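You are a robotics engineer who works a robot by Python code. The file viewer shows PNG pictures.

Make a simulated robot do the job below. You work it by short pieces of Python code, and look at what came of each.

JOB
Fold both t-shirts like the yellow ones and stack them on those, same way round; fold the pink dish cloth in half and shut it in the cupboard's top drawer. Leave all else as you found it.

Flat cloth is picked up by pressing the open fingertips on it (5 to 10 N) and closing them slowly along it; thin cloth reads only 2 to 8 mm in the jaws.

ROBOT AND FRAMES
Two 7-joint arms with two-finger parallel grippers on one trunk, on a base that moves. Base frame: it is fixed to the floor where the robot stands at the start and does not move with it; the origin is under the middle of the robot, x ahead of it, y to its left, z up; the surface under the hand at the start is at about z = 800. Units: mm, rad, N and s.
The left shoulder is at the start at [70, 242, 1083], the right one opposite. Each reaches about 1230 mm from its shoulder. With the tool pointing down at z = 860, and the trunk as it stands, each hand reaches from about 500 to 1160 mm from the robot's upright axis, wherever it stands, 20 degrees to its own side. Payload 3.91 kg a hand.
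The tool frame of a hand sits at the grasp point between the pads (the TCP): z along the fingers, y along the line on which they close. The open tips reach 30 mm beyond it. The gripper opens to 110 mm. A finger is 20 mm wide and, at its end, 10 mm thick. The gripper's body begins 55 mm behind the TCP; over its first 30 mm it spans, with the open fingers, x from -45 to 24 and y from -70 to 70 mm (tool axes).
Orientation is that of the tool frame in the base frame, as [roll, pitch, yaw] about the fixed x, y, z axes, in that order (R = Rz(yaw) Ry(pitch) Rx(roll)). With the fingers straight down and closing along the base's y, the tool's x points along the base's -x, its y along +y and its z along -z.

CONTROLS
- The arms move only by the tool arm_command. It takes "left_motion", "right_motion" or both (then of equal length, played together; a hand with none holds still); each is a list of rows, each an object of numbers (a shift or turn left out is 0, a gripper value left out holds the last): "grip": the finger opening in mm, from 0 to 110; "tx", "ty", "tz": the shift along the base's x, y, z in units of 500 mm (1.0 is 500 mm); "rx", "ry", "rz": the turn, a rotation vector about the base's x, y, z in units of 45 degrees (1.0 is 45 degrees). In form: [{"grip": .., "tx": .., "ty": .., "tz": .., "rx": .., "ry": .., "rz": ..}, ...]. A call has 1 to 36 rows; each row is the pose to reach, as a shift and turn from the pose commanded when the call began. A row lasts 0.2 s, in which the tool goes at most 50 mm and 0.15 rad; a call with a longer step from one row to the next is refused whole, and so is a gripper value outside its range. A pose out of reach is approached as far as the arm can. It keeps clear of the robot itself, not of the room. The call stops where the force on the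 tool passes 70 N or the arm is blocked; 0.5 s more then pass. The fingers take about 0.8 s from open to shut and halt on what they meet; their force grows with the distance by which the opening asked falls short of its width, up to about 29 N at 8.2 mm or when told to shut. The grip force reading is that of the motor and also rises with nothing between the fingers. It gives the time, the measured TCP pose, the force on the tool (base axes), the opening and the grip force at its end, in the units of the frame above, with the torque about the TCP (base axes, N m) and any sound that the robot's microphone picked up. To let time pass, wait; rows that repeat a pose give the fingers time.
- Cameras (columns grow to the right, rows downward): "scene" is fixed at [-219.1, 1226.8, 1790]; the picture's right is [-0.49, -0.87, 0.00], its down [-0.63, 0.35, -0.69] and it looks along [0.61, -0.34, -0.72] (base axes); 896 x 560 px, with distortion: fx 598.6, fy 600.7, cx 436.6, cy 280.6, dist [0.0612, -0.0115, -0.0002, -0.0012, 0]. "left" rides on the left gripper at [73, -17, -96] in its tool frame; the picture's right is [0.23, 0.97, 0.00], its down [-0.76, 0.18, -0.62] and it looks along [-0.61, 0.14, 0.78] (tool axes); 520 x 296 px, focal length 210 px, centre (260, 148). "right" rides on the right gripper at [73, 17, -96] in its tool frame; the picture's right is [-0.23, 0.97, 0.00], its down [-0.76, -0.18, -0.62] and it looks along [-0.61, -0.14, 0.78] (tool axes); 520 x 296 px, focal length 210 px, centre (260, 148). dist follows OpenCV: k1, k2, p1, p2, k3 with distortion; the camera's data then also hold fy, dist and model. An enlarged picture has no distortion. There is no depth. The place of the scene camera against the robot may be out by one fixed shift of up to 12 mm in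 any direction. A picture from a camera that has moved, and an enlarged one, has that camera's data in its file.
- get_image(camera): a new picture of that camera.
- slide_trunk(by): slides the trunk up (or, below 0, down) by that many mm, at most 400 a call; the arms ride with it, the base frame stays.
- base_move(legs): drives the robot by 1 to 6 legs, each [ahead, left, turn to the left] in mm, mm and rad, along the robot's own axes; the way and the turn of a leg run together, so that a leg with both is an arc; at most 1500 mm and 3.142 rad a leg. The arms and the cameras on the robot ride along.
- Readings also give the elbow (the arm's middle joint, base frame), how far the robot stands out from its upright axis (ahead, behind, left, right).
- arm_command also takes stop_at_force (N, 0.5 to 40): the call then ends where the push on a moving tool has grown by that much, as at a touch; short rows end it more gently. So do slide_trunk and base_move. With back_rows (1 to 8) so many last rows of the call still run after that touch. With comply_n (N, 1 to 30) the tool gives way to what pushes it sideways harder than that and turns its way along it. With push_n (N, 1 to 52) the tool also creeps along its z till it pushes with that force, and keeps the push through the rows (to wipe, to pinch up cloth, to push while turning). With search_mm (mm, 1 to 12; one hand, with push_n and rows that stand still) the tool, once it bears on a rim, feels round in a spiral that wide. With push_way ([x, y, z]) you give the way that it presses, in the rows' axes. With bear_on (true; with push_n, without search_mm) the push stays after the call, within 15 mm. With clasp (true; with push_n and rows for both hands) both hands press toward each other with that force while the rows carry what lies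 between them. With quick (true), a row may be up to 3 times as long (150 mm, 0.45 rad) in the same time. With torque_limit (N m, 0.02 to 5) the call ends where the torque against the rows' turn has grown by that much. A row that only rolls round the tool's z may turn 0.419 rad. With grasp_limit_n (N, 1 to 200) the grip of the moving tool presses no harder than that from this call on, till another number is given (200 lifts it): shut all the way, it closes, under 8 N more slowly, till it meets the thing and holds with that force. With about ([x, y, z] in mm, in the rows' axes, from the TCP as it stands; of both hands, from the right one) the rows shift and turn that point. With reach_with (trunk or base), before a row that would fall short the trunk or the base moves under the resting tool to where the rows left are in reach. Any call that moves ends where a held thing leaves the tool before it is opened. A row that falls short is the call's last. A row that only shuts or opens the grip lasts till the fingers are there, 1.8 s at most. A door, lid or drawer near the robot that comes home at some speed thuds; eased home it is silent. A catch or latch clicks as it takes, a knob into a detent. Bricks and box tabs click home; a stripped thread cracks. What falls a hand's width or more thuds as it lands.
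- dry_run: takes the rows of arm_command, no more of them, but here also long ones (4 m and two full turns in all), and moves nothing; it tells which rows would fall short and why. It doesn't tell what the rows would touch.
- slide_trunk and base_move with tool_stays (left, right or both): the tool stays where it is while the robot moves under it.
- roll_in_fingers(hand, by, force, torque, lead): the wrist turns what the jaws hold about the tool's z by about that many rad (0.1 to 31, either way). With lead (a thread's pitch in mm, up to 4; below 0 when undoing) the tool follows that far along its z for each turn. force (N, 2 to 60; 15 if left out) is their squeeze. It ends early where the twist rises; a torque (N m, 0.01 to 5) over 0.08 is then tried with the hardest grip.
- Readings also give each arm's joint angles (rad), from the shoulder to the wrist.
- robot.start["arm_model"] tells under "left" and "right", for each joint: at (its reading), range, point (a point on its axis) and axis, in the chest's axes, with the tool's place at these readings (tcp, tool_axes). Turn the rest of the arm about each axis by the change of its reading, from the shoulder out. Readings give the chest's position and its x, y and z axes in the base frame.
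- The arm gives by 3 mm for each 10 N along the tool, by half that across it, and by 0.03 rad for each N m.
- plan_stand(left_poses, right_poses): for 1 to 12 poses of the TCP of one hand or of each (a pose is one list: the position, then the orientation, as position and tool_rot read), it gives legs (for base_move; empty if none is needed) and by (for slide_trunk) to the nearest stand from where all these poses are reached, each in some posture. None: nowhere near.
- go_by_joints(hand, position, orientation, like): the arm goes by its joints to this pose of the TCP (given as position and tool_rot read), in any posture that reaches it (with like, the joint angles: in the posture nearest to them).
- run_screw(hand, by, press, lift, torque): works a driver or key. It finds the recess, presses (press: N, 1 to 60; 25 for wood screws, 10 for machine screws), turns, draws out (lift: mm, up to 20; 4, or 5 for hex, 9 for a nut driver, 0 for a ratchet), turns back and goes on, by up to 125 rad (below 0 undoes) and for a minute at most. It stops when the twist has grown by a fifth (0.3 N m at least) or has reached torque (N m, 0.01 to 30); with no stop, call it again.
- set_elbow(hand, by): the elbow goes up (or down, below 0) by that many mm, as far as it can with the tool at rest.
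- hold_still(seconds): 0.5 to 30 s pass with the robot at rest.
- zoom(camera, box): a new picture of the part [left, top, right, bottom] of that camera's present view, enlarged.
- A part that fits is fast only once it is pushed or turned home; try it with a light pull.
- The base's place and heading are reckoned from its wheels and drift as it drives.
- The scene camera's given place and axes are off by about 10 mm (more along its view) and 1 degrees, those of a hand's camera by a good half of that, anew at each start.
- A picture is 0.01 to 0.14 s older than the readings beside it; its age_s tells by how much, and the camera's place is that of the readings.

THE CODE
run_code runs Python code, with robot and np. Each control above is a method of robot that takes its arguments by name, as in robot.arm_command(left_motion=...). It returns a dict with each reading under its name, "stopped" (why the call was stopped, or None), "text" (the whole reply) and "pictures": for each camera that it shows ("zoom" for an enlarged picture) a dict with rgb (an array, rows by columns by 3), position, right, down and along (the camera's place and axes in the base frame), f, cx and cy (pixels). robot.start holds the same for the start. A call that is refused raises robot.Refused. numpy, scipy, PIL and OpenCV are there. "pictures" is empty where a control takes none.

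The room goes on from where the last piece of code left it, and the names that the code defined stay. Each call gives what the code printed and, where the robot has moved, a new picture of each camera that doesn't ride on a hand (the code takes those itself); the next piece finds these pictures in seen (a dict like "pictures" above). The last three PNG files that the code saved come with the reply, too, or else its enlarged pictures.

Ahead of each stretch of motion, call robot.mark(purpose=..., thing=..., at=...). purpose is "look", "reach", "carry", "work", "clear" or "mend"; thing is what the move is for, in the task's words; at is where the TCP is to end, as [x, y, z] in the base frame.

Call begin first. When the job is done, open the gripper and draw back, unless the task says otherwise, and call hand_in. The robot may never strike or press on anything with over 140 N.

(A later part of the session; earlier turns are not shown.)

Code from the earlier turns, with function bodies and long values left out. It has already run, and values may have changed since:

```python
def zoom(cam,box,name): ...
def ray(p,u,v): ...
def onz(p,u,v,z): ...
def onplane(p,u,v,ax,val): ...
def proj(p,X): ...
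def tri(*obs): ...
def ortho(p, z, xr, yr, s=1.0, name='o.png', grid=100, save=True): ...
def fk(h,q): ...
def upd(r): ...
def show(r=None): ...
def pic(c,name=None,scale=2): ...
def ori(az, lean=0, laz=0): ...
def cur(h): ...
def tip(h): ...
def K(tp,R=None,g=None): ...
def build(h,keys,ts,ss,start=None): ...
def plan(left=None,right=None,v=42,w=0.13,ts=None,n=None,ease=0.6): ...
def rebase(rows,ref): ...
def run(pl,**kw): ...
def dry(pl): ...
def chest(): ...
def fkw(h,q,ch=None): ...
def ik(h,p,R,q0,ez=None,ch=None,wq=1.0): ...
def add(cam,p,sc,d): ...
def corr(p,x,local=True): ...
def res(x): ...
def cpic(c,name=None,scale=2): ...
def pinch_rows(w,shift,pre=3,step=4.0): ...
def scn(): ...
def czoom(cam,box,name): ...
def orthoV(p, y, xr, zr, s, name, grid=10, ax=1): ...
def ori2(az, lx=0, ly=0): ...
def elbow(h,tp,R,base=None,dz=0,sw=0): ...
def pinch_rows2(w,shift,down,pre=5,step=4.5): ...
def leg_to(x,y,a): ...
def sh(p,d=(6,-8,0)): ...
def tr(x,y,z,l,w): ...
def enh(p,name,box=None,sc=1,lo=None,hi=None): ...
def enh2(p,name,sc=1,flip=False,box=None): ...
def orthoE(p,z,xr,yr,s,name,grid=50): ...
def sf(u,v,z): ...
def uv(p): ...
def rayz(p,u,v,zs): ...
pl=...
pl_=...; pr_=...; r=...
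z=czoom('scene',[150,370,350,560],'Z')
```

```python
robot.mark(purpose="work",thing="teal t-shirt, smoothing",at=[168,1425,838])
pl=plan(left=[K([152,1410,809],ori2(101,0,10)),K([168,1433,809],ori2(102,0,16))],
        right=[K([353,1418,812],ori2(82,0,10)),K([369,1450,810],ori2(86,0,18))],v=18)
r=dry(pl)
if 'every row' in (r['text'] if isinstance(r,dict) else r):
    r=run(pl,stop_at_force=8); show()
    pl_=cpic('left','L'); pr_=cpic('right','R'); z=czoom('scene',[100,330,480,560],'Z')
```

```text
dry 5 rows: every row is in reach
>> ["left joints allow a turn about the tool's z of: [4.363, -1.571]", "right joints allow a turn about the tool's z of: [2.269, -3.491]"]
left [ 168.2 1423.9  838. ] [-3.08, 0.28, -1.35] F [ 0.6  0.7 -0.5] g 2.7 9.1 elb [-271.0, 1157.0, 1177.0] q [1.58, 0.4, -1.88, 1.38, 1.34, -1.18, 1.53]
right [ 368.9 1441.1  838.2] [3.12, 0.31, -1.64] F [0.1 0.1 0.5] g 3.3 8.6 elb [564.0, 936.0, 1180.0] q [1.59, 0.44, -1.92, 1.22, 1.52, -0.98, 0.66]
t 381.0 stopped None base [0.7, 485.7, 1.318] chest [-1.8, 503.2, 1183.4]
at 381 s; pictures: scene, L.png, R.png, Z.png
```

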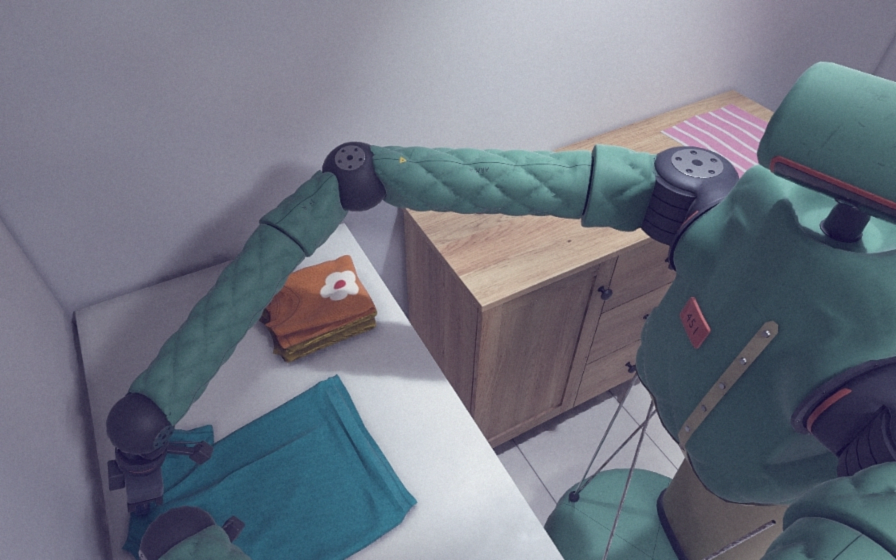

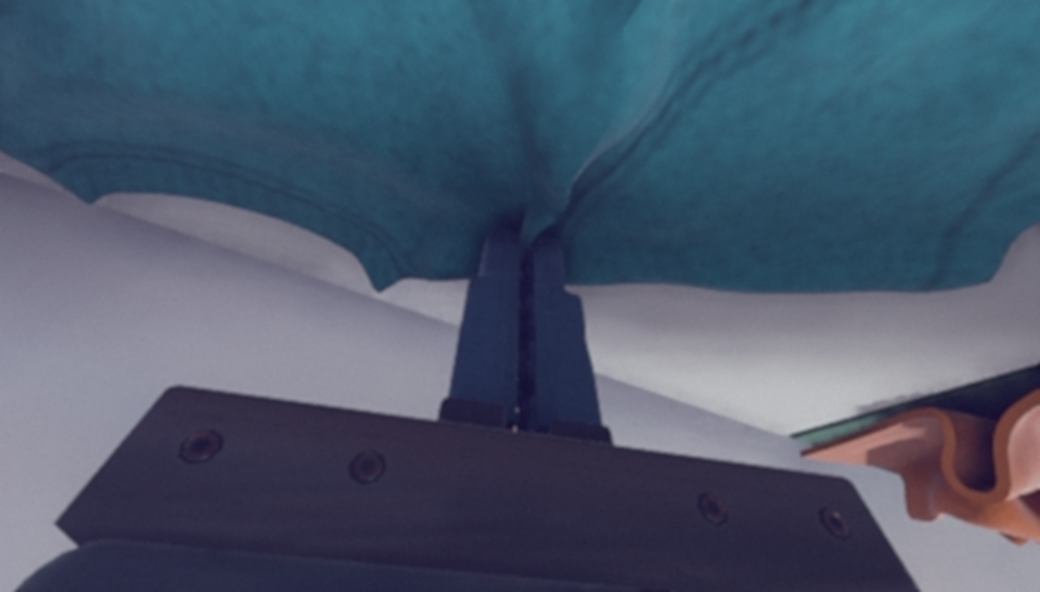

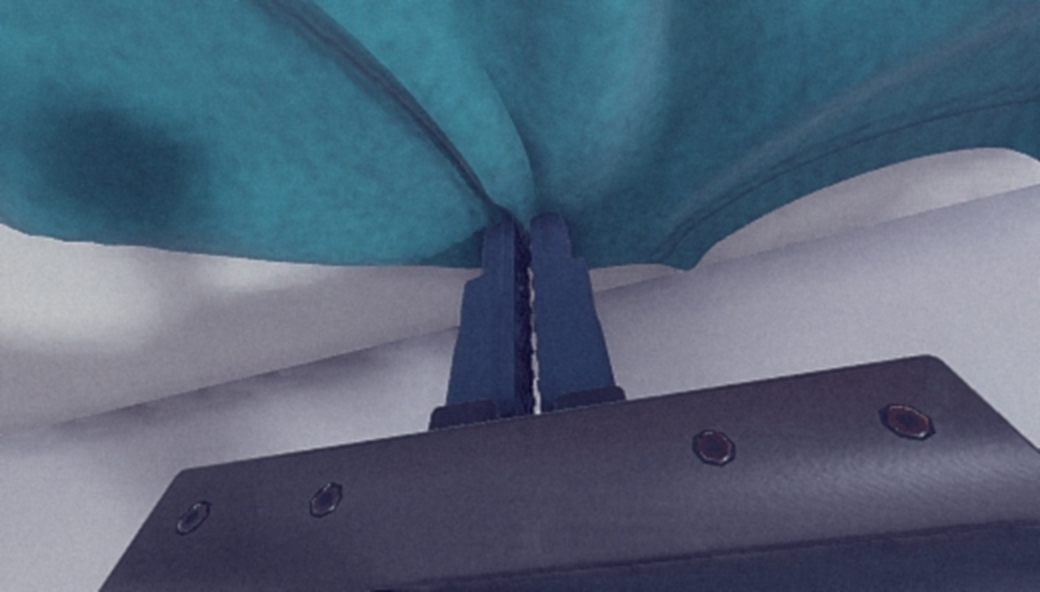

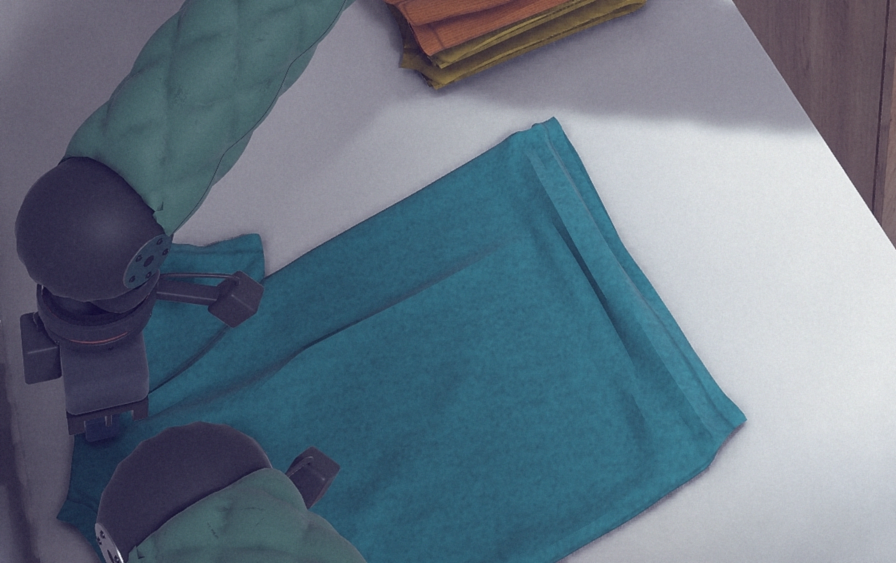

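```python
robot.mark(purpose="clear",thing="teal t-shirt shoulders",at=[470,1310,930])
pl=plan(left=[K([162,1432,807],ori2(102,0,16),16),K([154,1430,807],ori2(102,0,16),34),K([154,1422,850],ori2(102,0,16),34),K([200,1290,905],ori2(98,0,14),32),K([330,1060,905],ori2(96,6,10),32)],
        right=[K([375,1449,807],ori2(86,0,18),16),K([383,1449,807],ori2(86,0,18),34),K([383,1440,850],ori2(86,0,18),34),K([430,1385,890],ori2(84,0,14),32),K([480,1315,900],ori2(80,0,10),32)],ts=[0,0.6,1.2,1.7,2.7,4.2])
r=dry(pl)
if 'every row' in (r['text'] if isinstance(r,dict) else r):
    r=run(pl); show()
    pl_=cpic('left','L'); pr_=cpic('right','R'); ps=scn()
    z=czoom('scene',[80,320,480,560],'Z')
```

```text
dry 24 rows: every row is in reach
>> ["left joints allow a turn about the tool's z of: [5.061, -1.222]", "right joints allow a turn about the tool's z of: [2.269, -3.665]"]
left [ 326.8 1054.9  935. ] [-3.02, 0.16, -1.47] F [0.1 0.8 0.1] g 34.0 0.0 elb [-166.0, 1154.0, 1235.0] q [1.68, 0.21, -1.79, 1.92, 1.39, -1.32, 2.09]
right [ 479.7 1309.4  929.9] [3.11, 0.17, -1.75] F [0.4 0.7 0.2] g 31.3 0.0 elb [676.0, 822.0, 1240.0] q [1.73, 0.73, -1.92, 1.52, 1.6, -1.18, 0.71]
t 386.4 stopped None base [0.7, 485.8, 1.318] chest [0.3, 500.9, 1185.4]
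at 386 s; pictures: scene, L.png, R.png, Z.png
```

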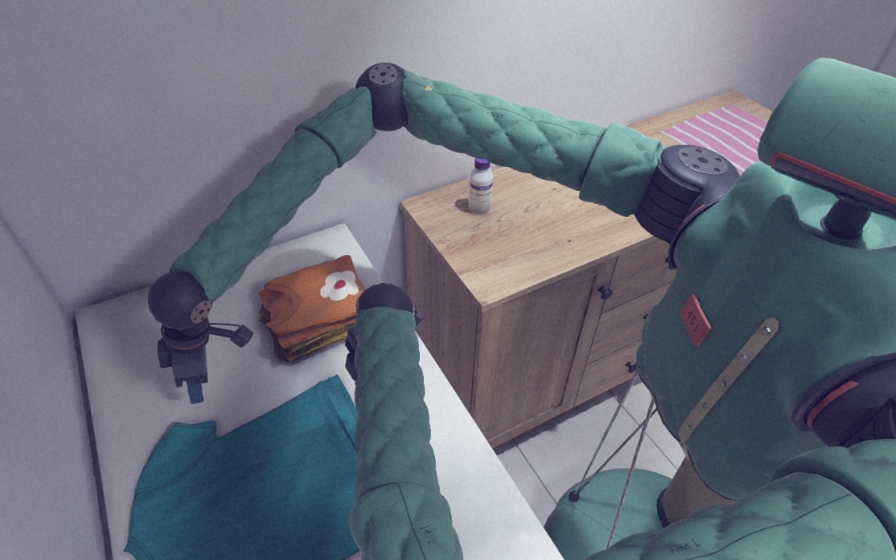

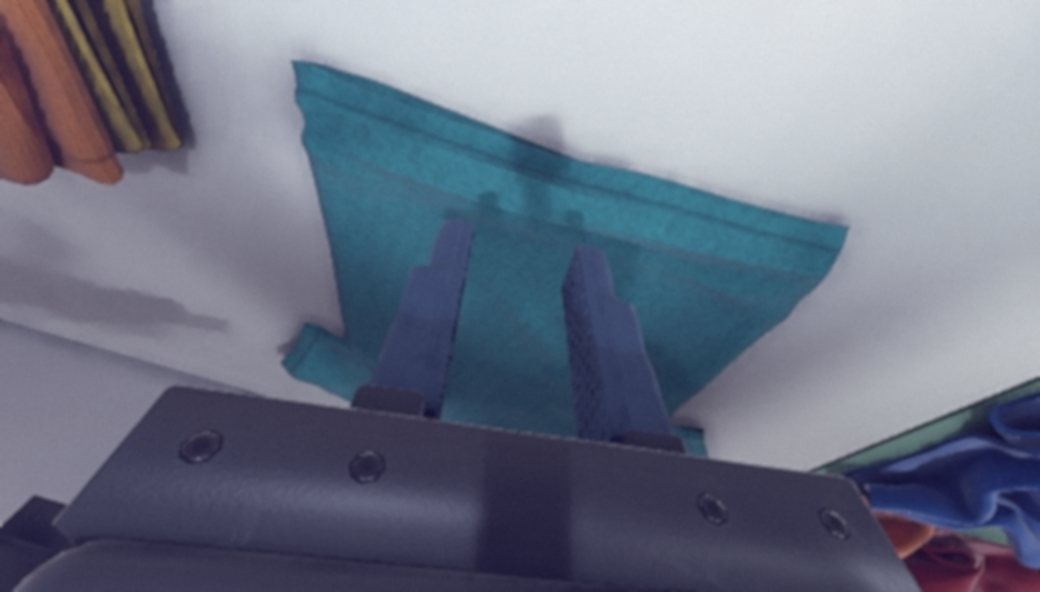

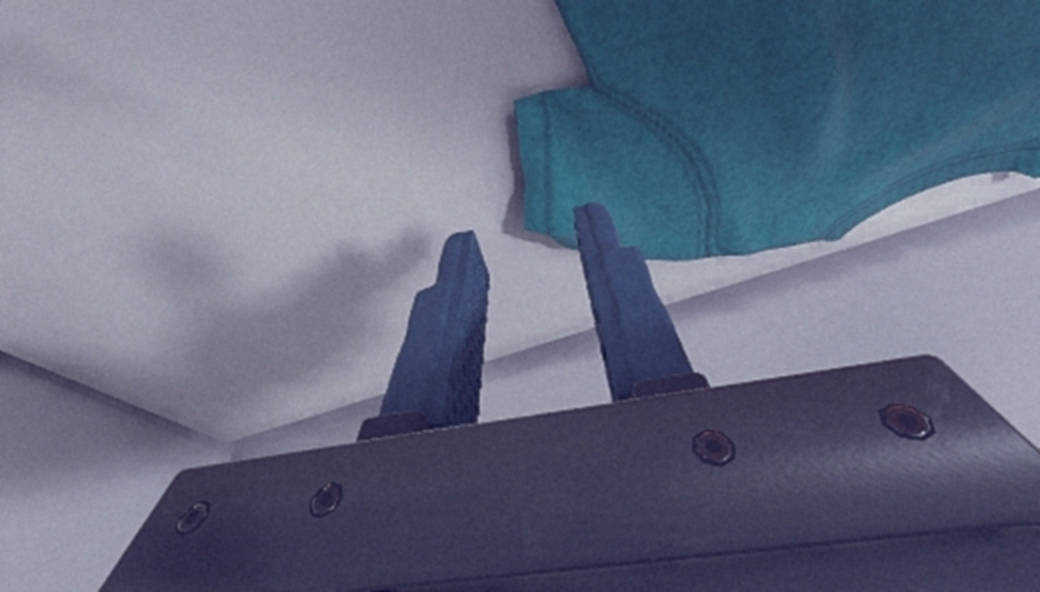

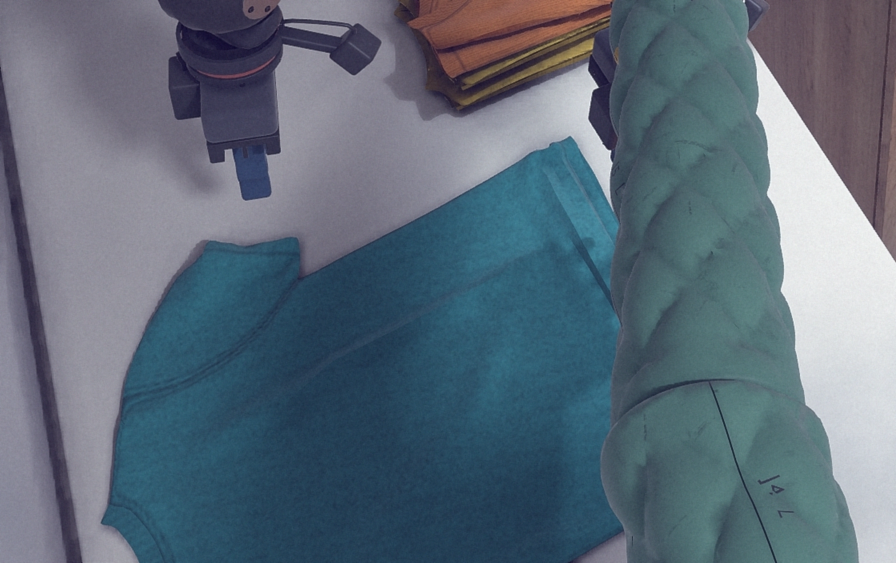

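```python
for nm,(u,v) in dict(hemR=(570,137),pitR=(303,277),cuffR=(297,238),tipR=(206,241),seamR=(123,400),colR=(102,522)).items():
    print('S',nm,onz(z,u,v,807).round())
for nm,(u,v) in dict(hemR=(292,61),hemL=(848,228),sideR=(320,200),pitR=(344,335),cuffR=(306,324),tipR=(283,364),pitL=(670,415),sideL=(790,315),cuffL=(703,429)).items():
    print('L',nm,onz(pl_,u/2,v/2,807).round())
for nm,(u,v) in dict(tipR=(526,230),cuffR=(515,101),pitR=(590,85),seamR=(712,257),colR=(835,239),side=(553,0)).items():
    print('R',nm,onz(pr_,u/2,v/2,807).round())
print('tri tip',tri((z,206,241),(pr_,526/2,230/2),(pl_,283/2,364/2)))
print('tri cuff',tri((z,297,238),(pr_,515/2,101/2),(pl_,306/2,324/2)))
print('tri hemR',tri((z,570,137),(pl_,292/2,61/2)))
print('tri colR',tri((z,102,522),(pr_,835/2,239/2)))
print('tri pitR',tri((z,303,277),(pr_,590/2,85/2)))
a=ortho(pl_,807,(50,550),(1000,1500),1.6,'oL.png',50)
```

```text
S hemR [ 461. 1078.  807.]
S pitR [ 434. 1317.  807.]
S cuffR [ 472. 1312.  807.]
S tipR [ 504. 1378.  807.]
S seamR [ 395. 1461.  807.]
S colR [ 308. 1489.  807.]
L hemR [ 465. 1078.  807.]
L hemL [ 159. 1055.  807.]
L sideR [ 455. 1162.  807.]
L pitR [ 440. 1312.  807.]
L cuffR [ 475. 1313.  807.]
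L tipR [ 506. 1402.  807.]
L pitL [ 130. 1279.  807.]
L sideL [ 136. 1124.  807.]
L cuffL [  92. 1285.  807.]
R tipR [ 500. 1382.  807.]
R cuffR [ 475. 1308.  807.]
R pitR [ 440. 1316.  807.]
R seamR [ 395. 1460.  807.]
R colR [ 317. 1482.  807.]
R side [ 445. 1278.  807.]
tri tip (array([ 497. , 1376. ,  817.8]), [1.2, 2.3, 1.7])
tri cuff (array([ 474.4, 1311. ,  806.3]), [2.0, 2.6, 1.8])
tri hemR (array([ 464.5, 1078.3,  804.9]), [1.5, 1.5])
tri colR (array([ 312.2, 1490.4,  800.4]), [0.1, 0.1])
tri pitR (array([ 439.4, 1318.2,  800.4]), [0.9, 0.9])
at 386 s; pictures: oL.png
```

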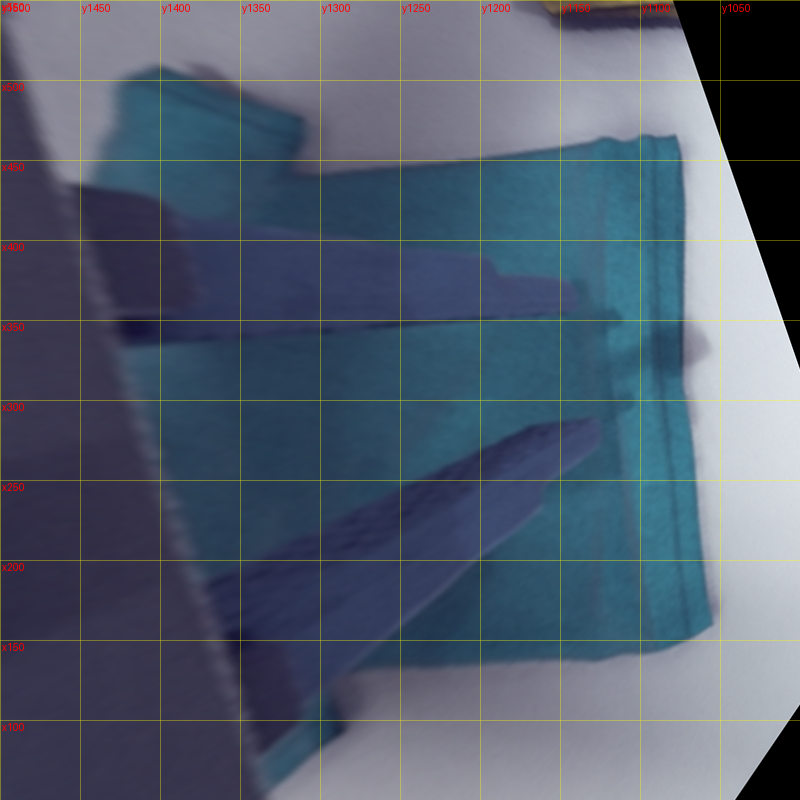

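```python
TH=np.radians(5.2); O2=np.array([304.,1064.])
U2=np.array([np.cos(TH),np.sin(TH)]); V2=np.array([-np.sin(TH),np.cos(TH)])
def sf(u,v,z): 
    p=O2+u*U2+v*V2; return np.array([p[0],p[1],z])
def uv(p):
    d=np.array(p[:2],float)-O2; return np.round([d@U2,d@V2],1)
robot.mark(purpose="reach",thing="teal t-shirt, right sleeve and hem corner",at=[467,1369,845])
pl=plan(left=[K([420,1086,855],ori2(95,2,3),32),K([438,1091,815],ori2(95,0,0),32)],
        right=[K([470,1360,860],ori2(80,0,3),32),K([467,1368,822],ori2(80,0,0),32)],v=34)
r=dry(pl)
if 'every row' in (r['text'] if isinstance(r,dict) else r):
    r=run(pl); show()
    pl_=cpic('left','L'); pr_=cpic('right','R')
```

```text
dry 6 rows: every row is in reach
>> ["left joints allow a turn about the tool's z of: [4.712, -1.222]", "right joints allow a turn about the tool's z of: [2.443, -3.491]"]
left [ 438.5 1090.9  844. ] [-3.14, 0.0, -1.48] F [ 0.   0.1 -0.5] g 31.0 0.1 elb [-53.0, 1131.0, 1158.0] q [1.54, -0.0, -1.8, 1.49, 1.54, -1.34, 1.84]
right [ 467.4 1367.6  851.7] [3.14, 0.0, -1.74] F [0.3 0.5 0.4] g 31.3 0.1 elb [611.0, 898.0, 1194.0] q [1.62, 0.55, -1.92, 1.22, 1.72, -1.26, 0.57]
t 388.1 stopped None base [0.7, 485.7, 1.318] chest [1.3, 502.2, 1184.2]
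at 388 s; pictures: scene, L.png, R.png
```

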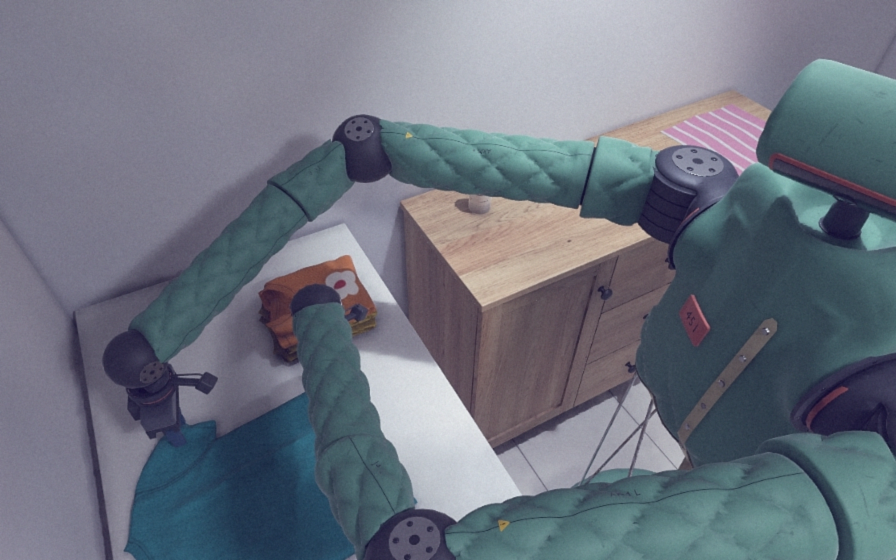

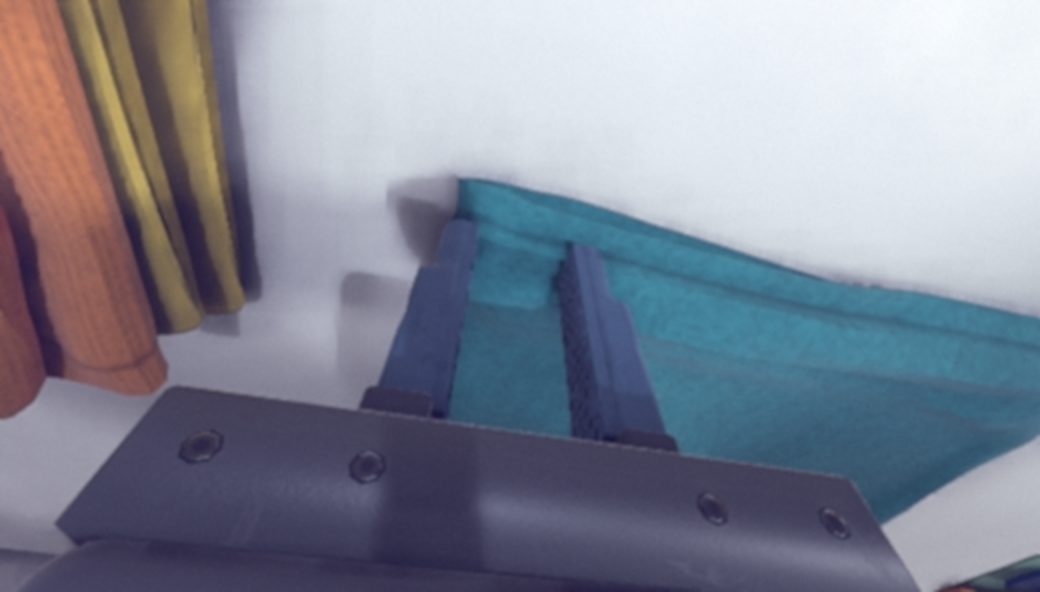

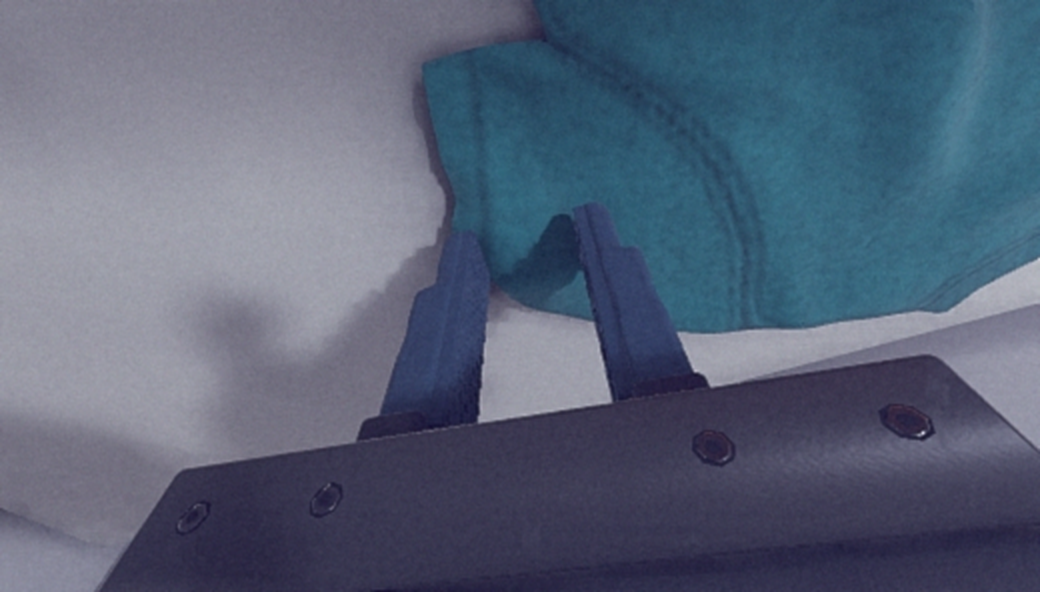

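```python
r=robot.arm_command(left_motion=pinch_rows(32,[-13,-1],pre=9),right_motion=pinch_rows(32,[-13,2],pre=9),push_n=7); upd(r); show()
print(tip('left'),tip('right'),uv(tip('left')),uv(tip('right')))
pl_=cpic('left','L'); pr_=cpic('right','R')
```

```text
left [ 426.  1089.4  833.1] [-3.14, 0.0, -1.49] F [2.1 0.8 7.3] g 3.8 3.6 elb [-64.0, 1134.0, 1150.0] q [1.52, 0.02, -1.8, 1.52, 1.52, -1.33, 1.84]
right [ 455.4 1370.2  832.9] [3.14, 0.01, -1.75] F [2.1 0.4 6.8] g 5.0 29.0 elb [603.0, 905.0, 1181.0] q [1.59, 0.53, -1.92, 1.21, 1.7, -1.25, 0.58]
t 392.3 stopped None base [0.7, 485.7, 1.318] chest [0.4, 500.3, 1184.3]
[ 426.2 1089.4  803.1] [ 455.3 1370.5  802.9] [124.   14.2] [178.5 291.5]
at 392 s; pictures: scene, L.png, R.png
```

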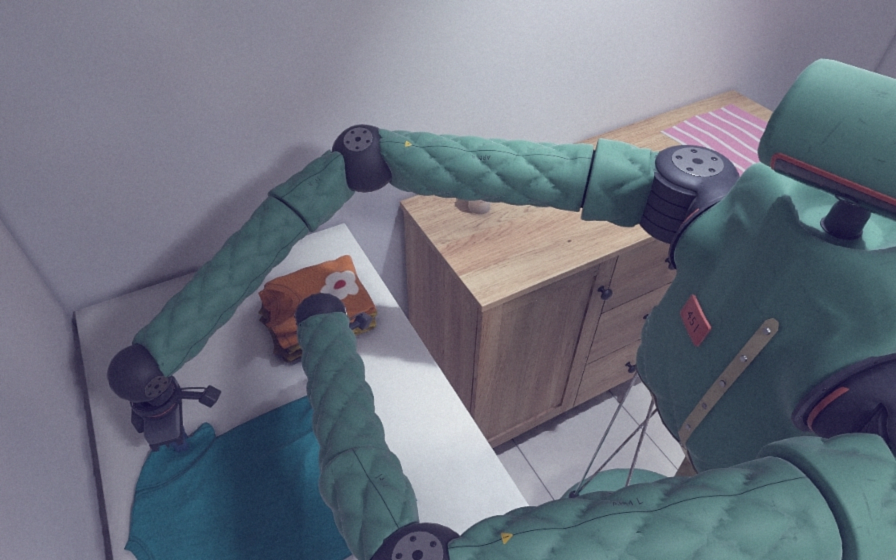

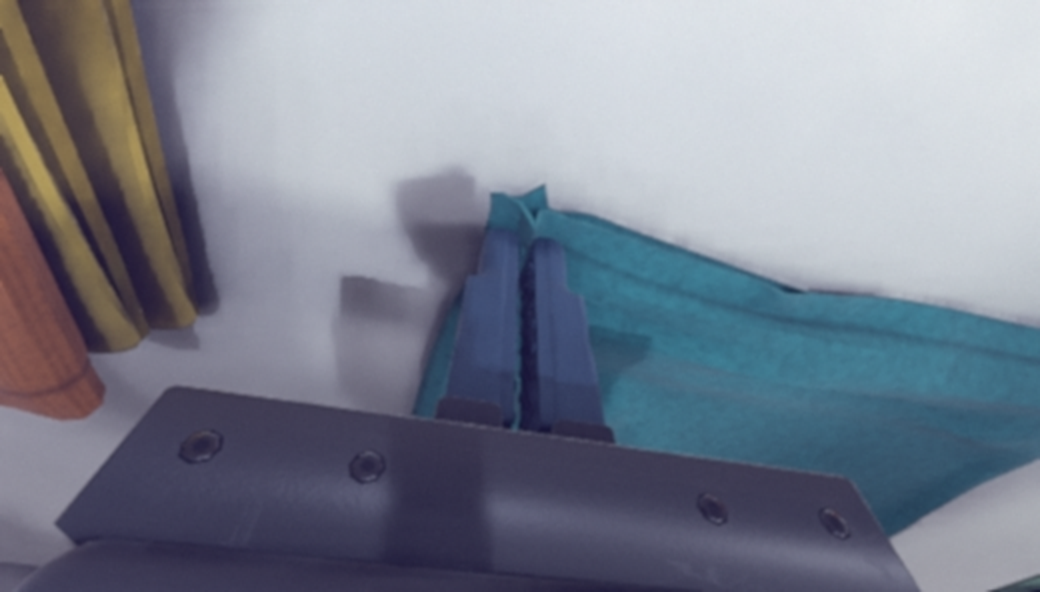

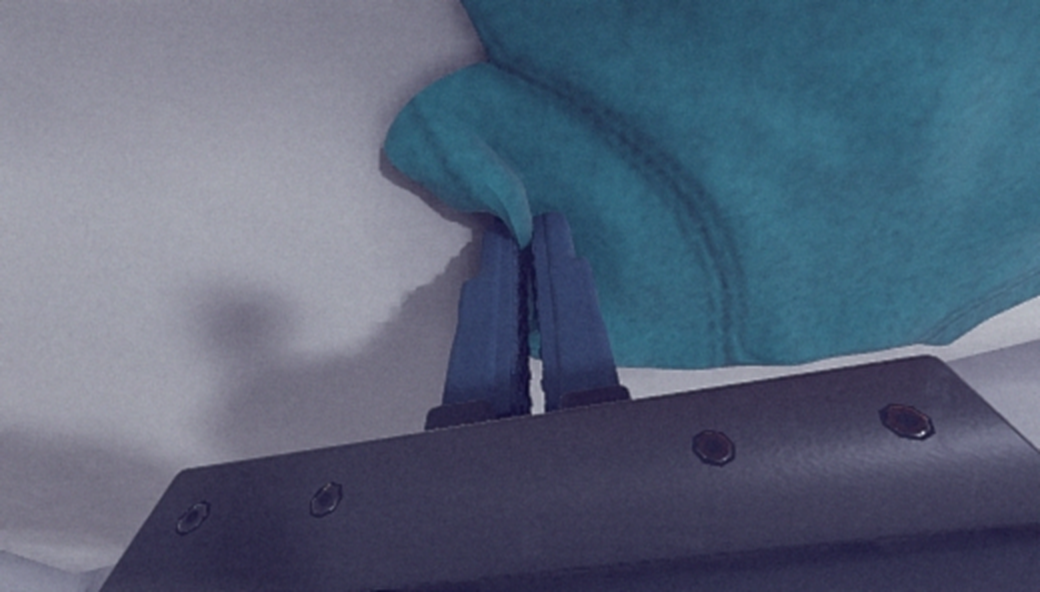

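```python
def fold_arc(u0,u1,v0,v1,zap,zend,az0,az1,lean,N=6,z0=803):
    ks=[]
    for i in range(1,N+1):
        s=i/N; a=np.pi*s
        u=(u0+u1)/2+(u0-u1)/2*np.cos(a)
        zb=z0+(zend-z0)*s
        zz=zb+(zap-(z0+zend)/2)*np.sin(a)
        ks.append(K(sf(u,v0+(v1-v0)*s,zz),ori2(az0+(az1-az0)*s,lean*s,0)))
    return ks
robot.mark(purpose="work",thing="teal t-shirt, fold right side",at=list(sf(-8,291,852).round()))
pl=plan(left=fold_arc(124,50,14,14,838,818,95,95,35),right=fold_arc(178.5,-8,291.5,292,895,827,80,105,35),v=22)
r=dry(pl)
if 'every row' in (r['text'] if isinstance(r,dict) else r):
    r=run(pl); show()
    pl_=cpic('left','L'); pr_=cpic('right','R'); z=czoom('scene',[80,320,480,560],'Z')
```

```text
dry 18 rows: every row is in reach
>> ["left joints allow a turn about the tool's z of: [6.283, -1.745]", "right joints allow a turn about the tool's z of: [2.443, -3.491]"]
left [ 333.3 1083.3  839.4] [-2.53, -0.06, -1.5] F [ 0.2  0.9 -0.2] g 2.4 28.9 elb [-267.0, 1147.0, 1081.0] q [1.38, 0.39, -1.71, 1.91, 1.14, -0.84, 1.96]
right [ 251.4 1353.5  848.9] [-2.55, -0.16, -1.35] F [0.3 0.6 0.3] g 4.7 28.9 elb [434.0, 1003.0, 1235.0] q [1.7, 0.16, -2.13, 1.31, 1.44, -1.56, 0.64]
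t 396.9 stopped None base [0.7, 485.8, 1.318] chest [-3.3, 502.4, 1184.6]
at 397 s; pictures: scene, L.png, R.png, Z.png
```

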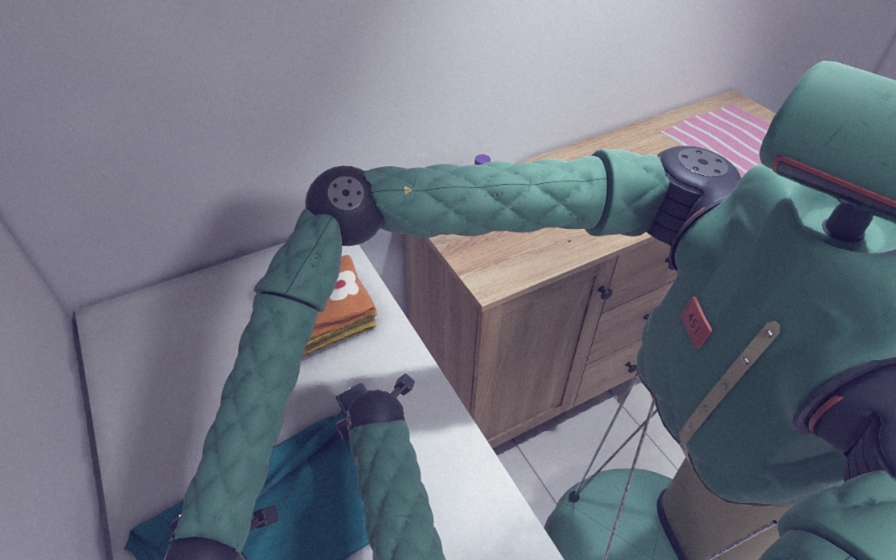

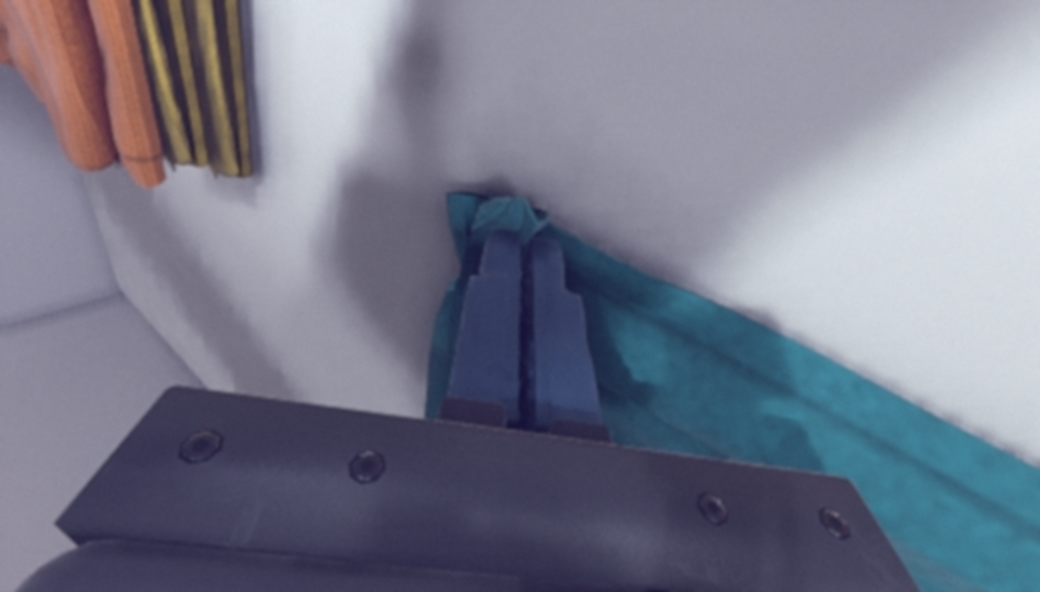

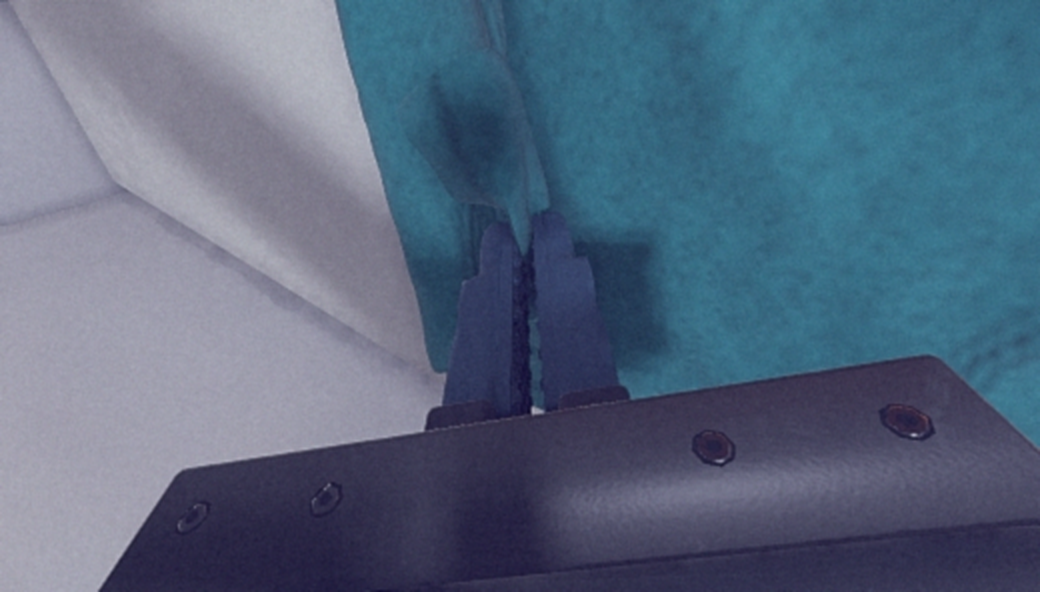

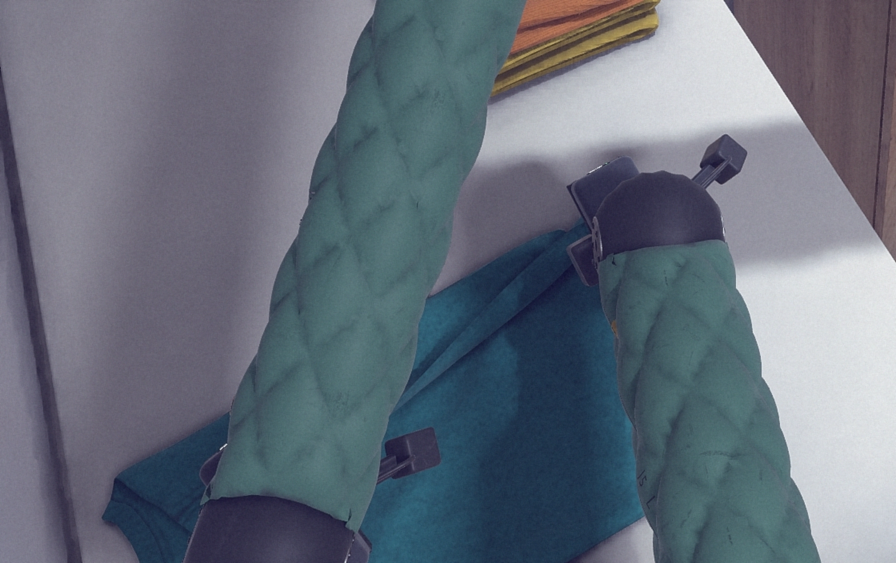

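```python
for (u,v) in [(555,231),(430,296),(225,414),(117,476),(102,520)]:
    print('S',uv(onz(z,u,v,811)))
for (u,v) in [(335,0),(385,200),(432,368)]:
    print('R',uv(onz(pr_,u/2,v/2,811)))
for (u,v) in [(447,195),(430,350),(428,415)]:
    print('L',uv(onz(pl_,u/2,v/2,811)))
print(uv(tip('left')),uv(tip('right')))
```

```text
S [77.6 53.8]
S [ 78.6 162.3]
S [ 71.2 326.4]
S [ 67.9 404.7]
S [ 42.  421.4]
R [ 84.3 222.1]
R [ 82.6 300.3]
R [ 75.4 407.6]
L [89.  13.9]
L [85.1 95.1]
L [ 79.3 140.8]
[48.  14.9] [ -9.  291.3]
at 397 s; pictures: none, as the robot has not moved
```

```python
robot.mark(purpose="work",thing="teal t-shirt, brush the folded side flat",at=list(sf(-85,280,860).round()))
L_=[K(sf(55,14,819),ori2(95,22,0),26),K(sf(58,16,822),ori2(95,-3,0),34),K(sf(25,17,822),ori2(95,-13,0),34),K(sf(-22,17,825),ori2(95,-13,0),34)]
R_=[K(sf(-3,292,828),ori2(103,22,0),26),K(sf(4,284,831),ori2(98,-3,0),36),K(sf(-35,279,829),ori2(95,-13,0),36),K(sf(-88,279,831),ori2(95,-13,0),36)]
pl=plan(left=L_,right=R_,ts=[0,0.8,1.6,2.4,3.4])
r=dry(pl)
if 'every row' in r['text']:
    r=run(pl)
    robot.mark(purpose="reach",thing="teal t-shirt, left sleeve and hem corner",at=list(sf(-205,245,925).round()))
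    pl=plan(left=[K(sf(-120,25,895),ori2(95,-5,5),34),K(sf(-225,125,905),ori2(100,0,8),32),K(sf(-210,245,898),ori2(105,0,10),32)],
            right=[K(sf(-75,262,905),ori2(95,-6,5),36),K(sf(-15,140,915),ori2(95,-3,8),34),K(sf(-85,-12,905),ori2(95,-3,10),32)],v=42)
    r=dry(pl)
    if 'every row' in r['text']:
        r=run(pl); show()
        pl_=cpic('left','L'); pr_=cpic('right','R'); z=czoom('scene',[80,320,480,560],'Z')
```

```text
dry 21 rows: every row is in reach
>> ["left joints allow a turn about the tool's z of: [4.887, -1.047]", "right joints allow a turn about the tool's z of: [2.443, -3.491]"]
dry 17 rows: every row is in reach
>> ["left joints allow a turn about the tool's z of: [4.712, -1.222]", "right joints allow a turn about the tool's z of: [1.745, -4.189]"]
left [  71.9 1283.7  927.2] [-3.1, 0.17, -1.31] F [ 0.4  0.6 -0.7] g 31.4 0.1 elb [-406.0, 1126.0, 1233.0] q [1.7, 0.66, -1.86, 1.84, 1.43, -1.32, 1.71]
right [ 222.2 1040.4  934.5] [3.11, 0.17, -1.48] F [0.3 0.6 0.2] g 33.9 0.1 elb [677.0, 817.0, 1260.0] q [1.78, 0.74, -1.93, 2.28, 1.38, -1.21, 1.22]
t 406.8 stopped None base [0.7, 485.7, 1.318] chest [-3.0, 500.5, 1185.6]
at 407 s; pictures: scene, L.png, R.png, Z.png
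```

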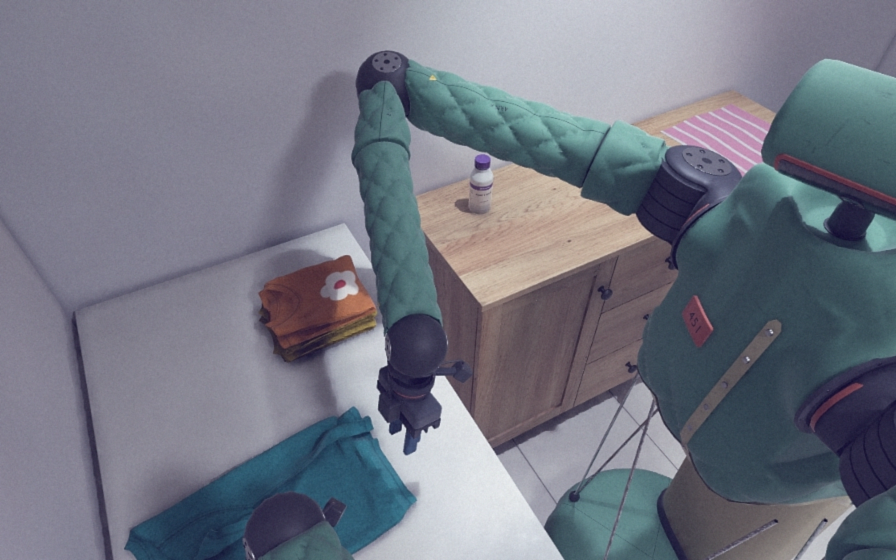

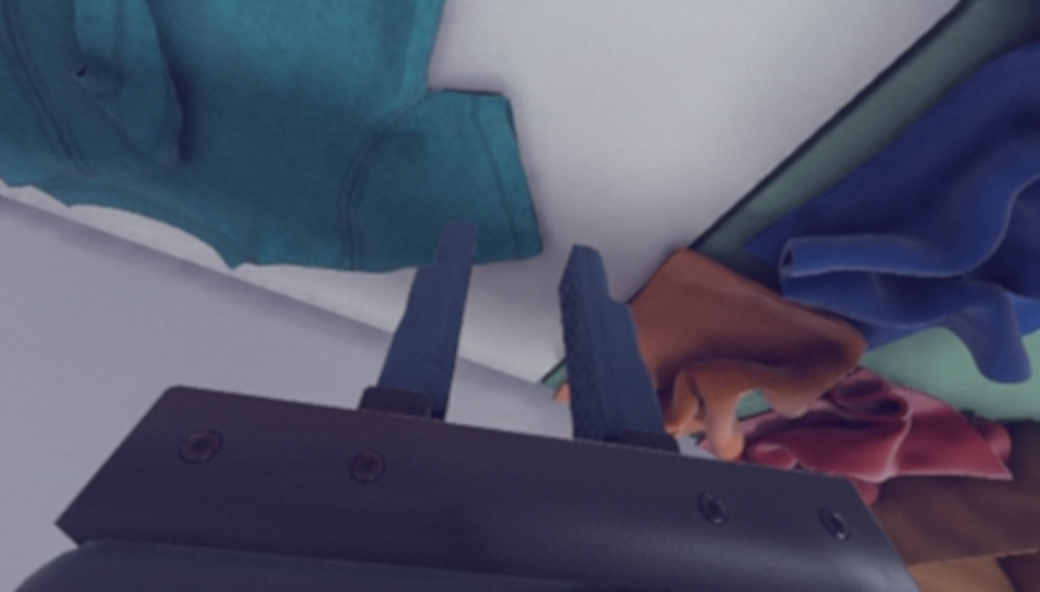

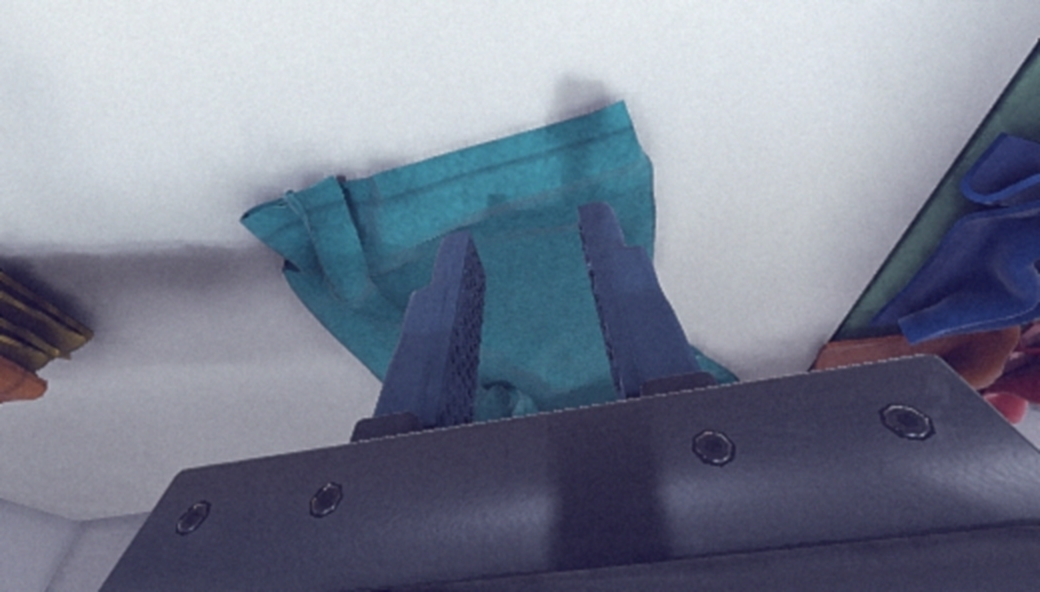

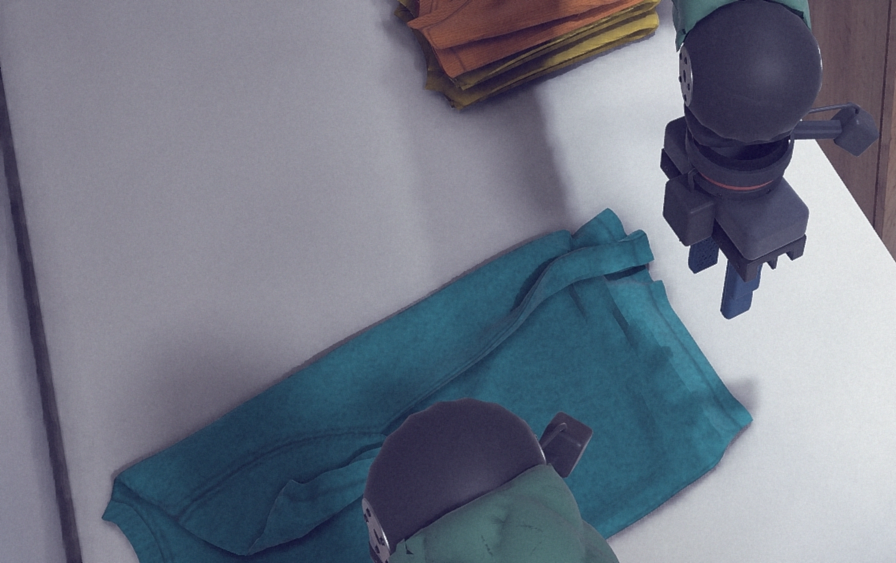

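```python
z1=czoom('scene',[310,390,410,470],'Z1'); enh2(z1,'Z1e')
z2=czoom('scene',[130,460,280,560],'Z2'); enh2(z2,'Z2e')
z3=czoom('right',[100,60,230,190],'Z3'); enh2(z3,'Z3e',2)
z4=czoom('left',[0,0,160,140],'Z4'); enh2(z4,'Z4e',2)
from PIL import Image
ims=[Image.open(n+'.png').convert('RGB') for n in ('Z3e','Z4e')]
W=max(i.width for i in ims); im=Image.new('RGB',(W,sum(i.height for i in ims))); y=0
for i in ims: im.paste(i,(0,y)); y+=i.height
enh2(z1,'Z1e'); enh2(z2,'Z2e'); im.save('both.png')
```

```text
at 407 s; pictures: Z1e.png, Z2e.png, both.png
```

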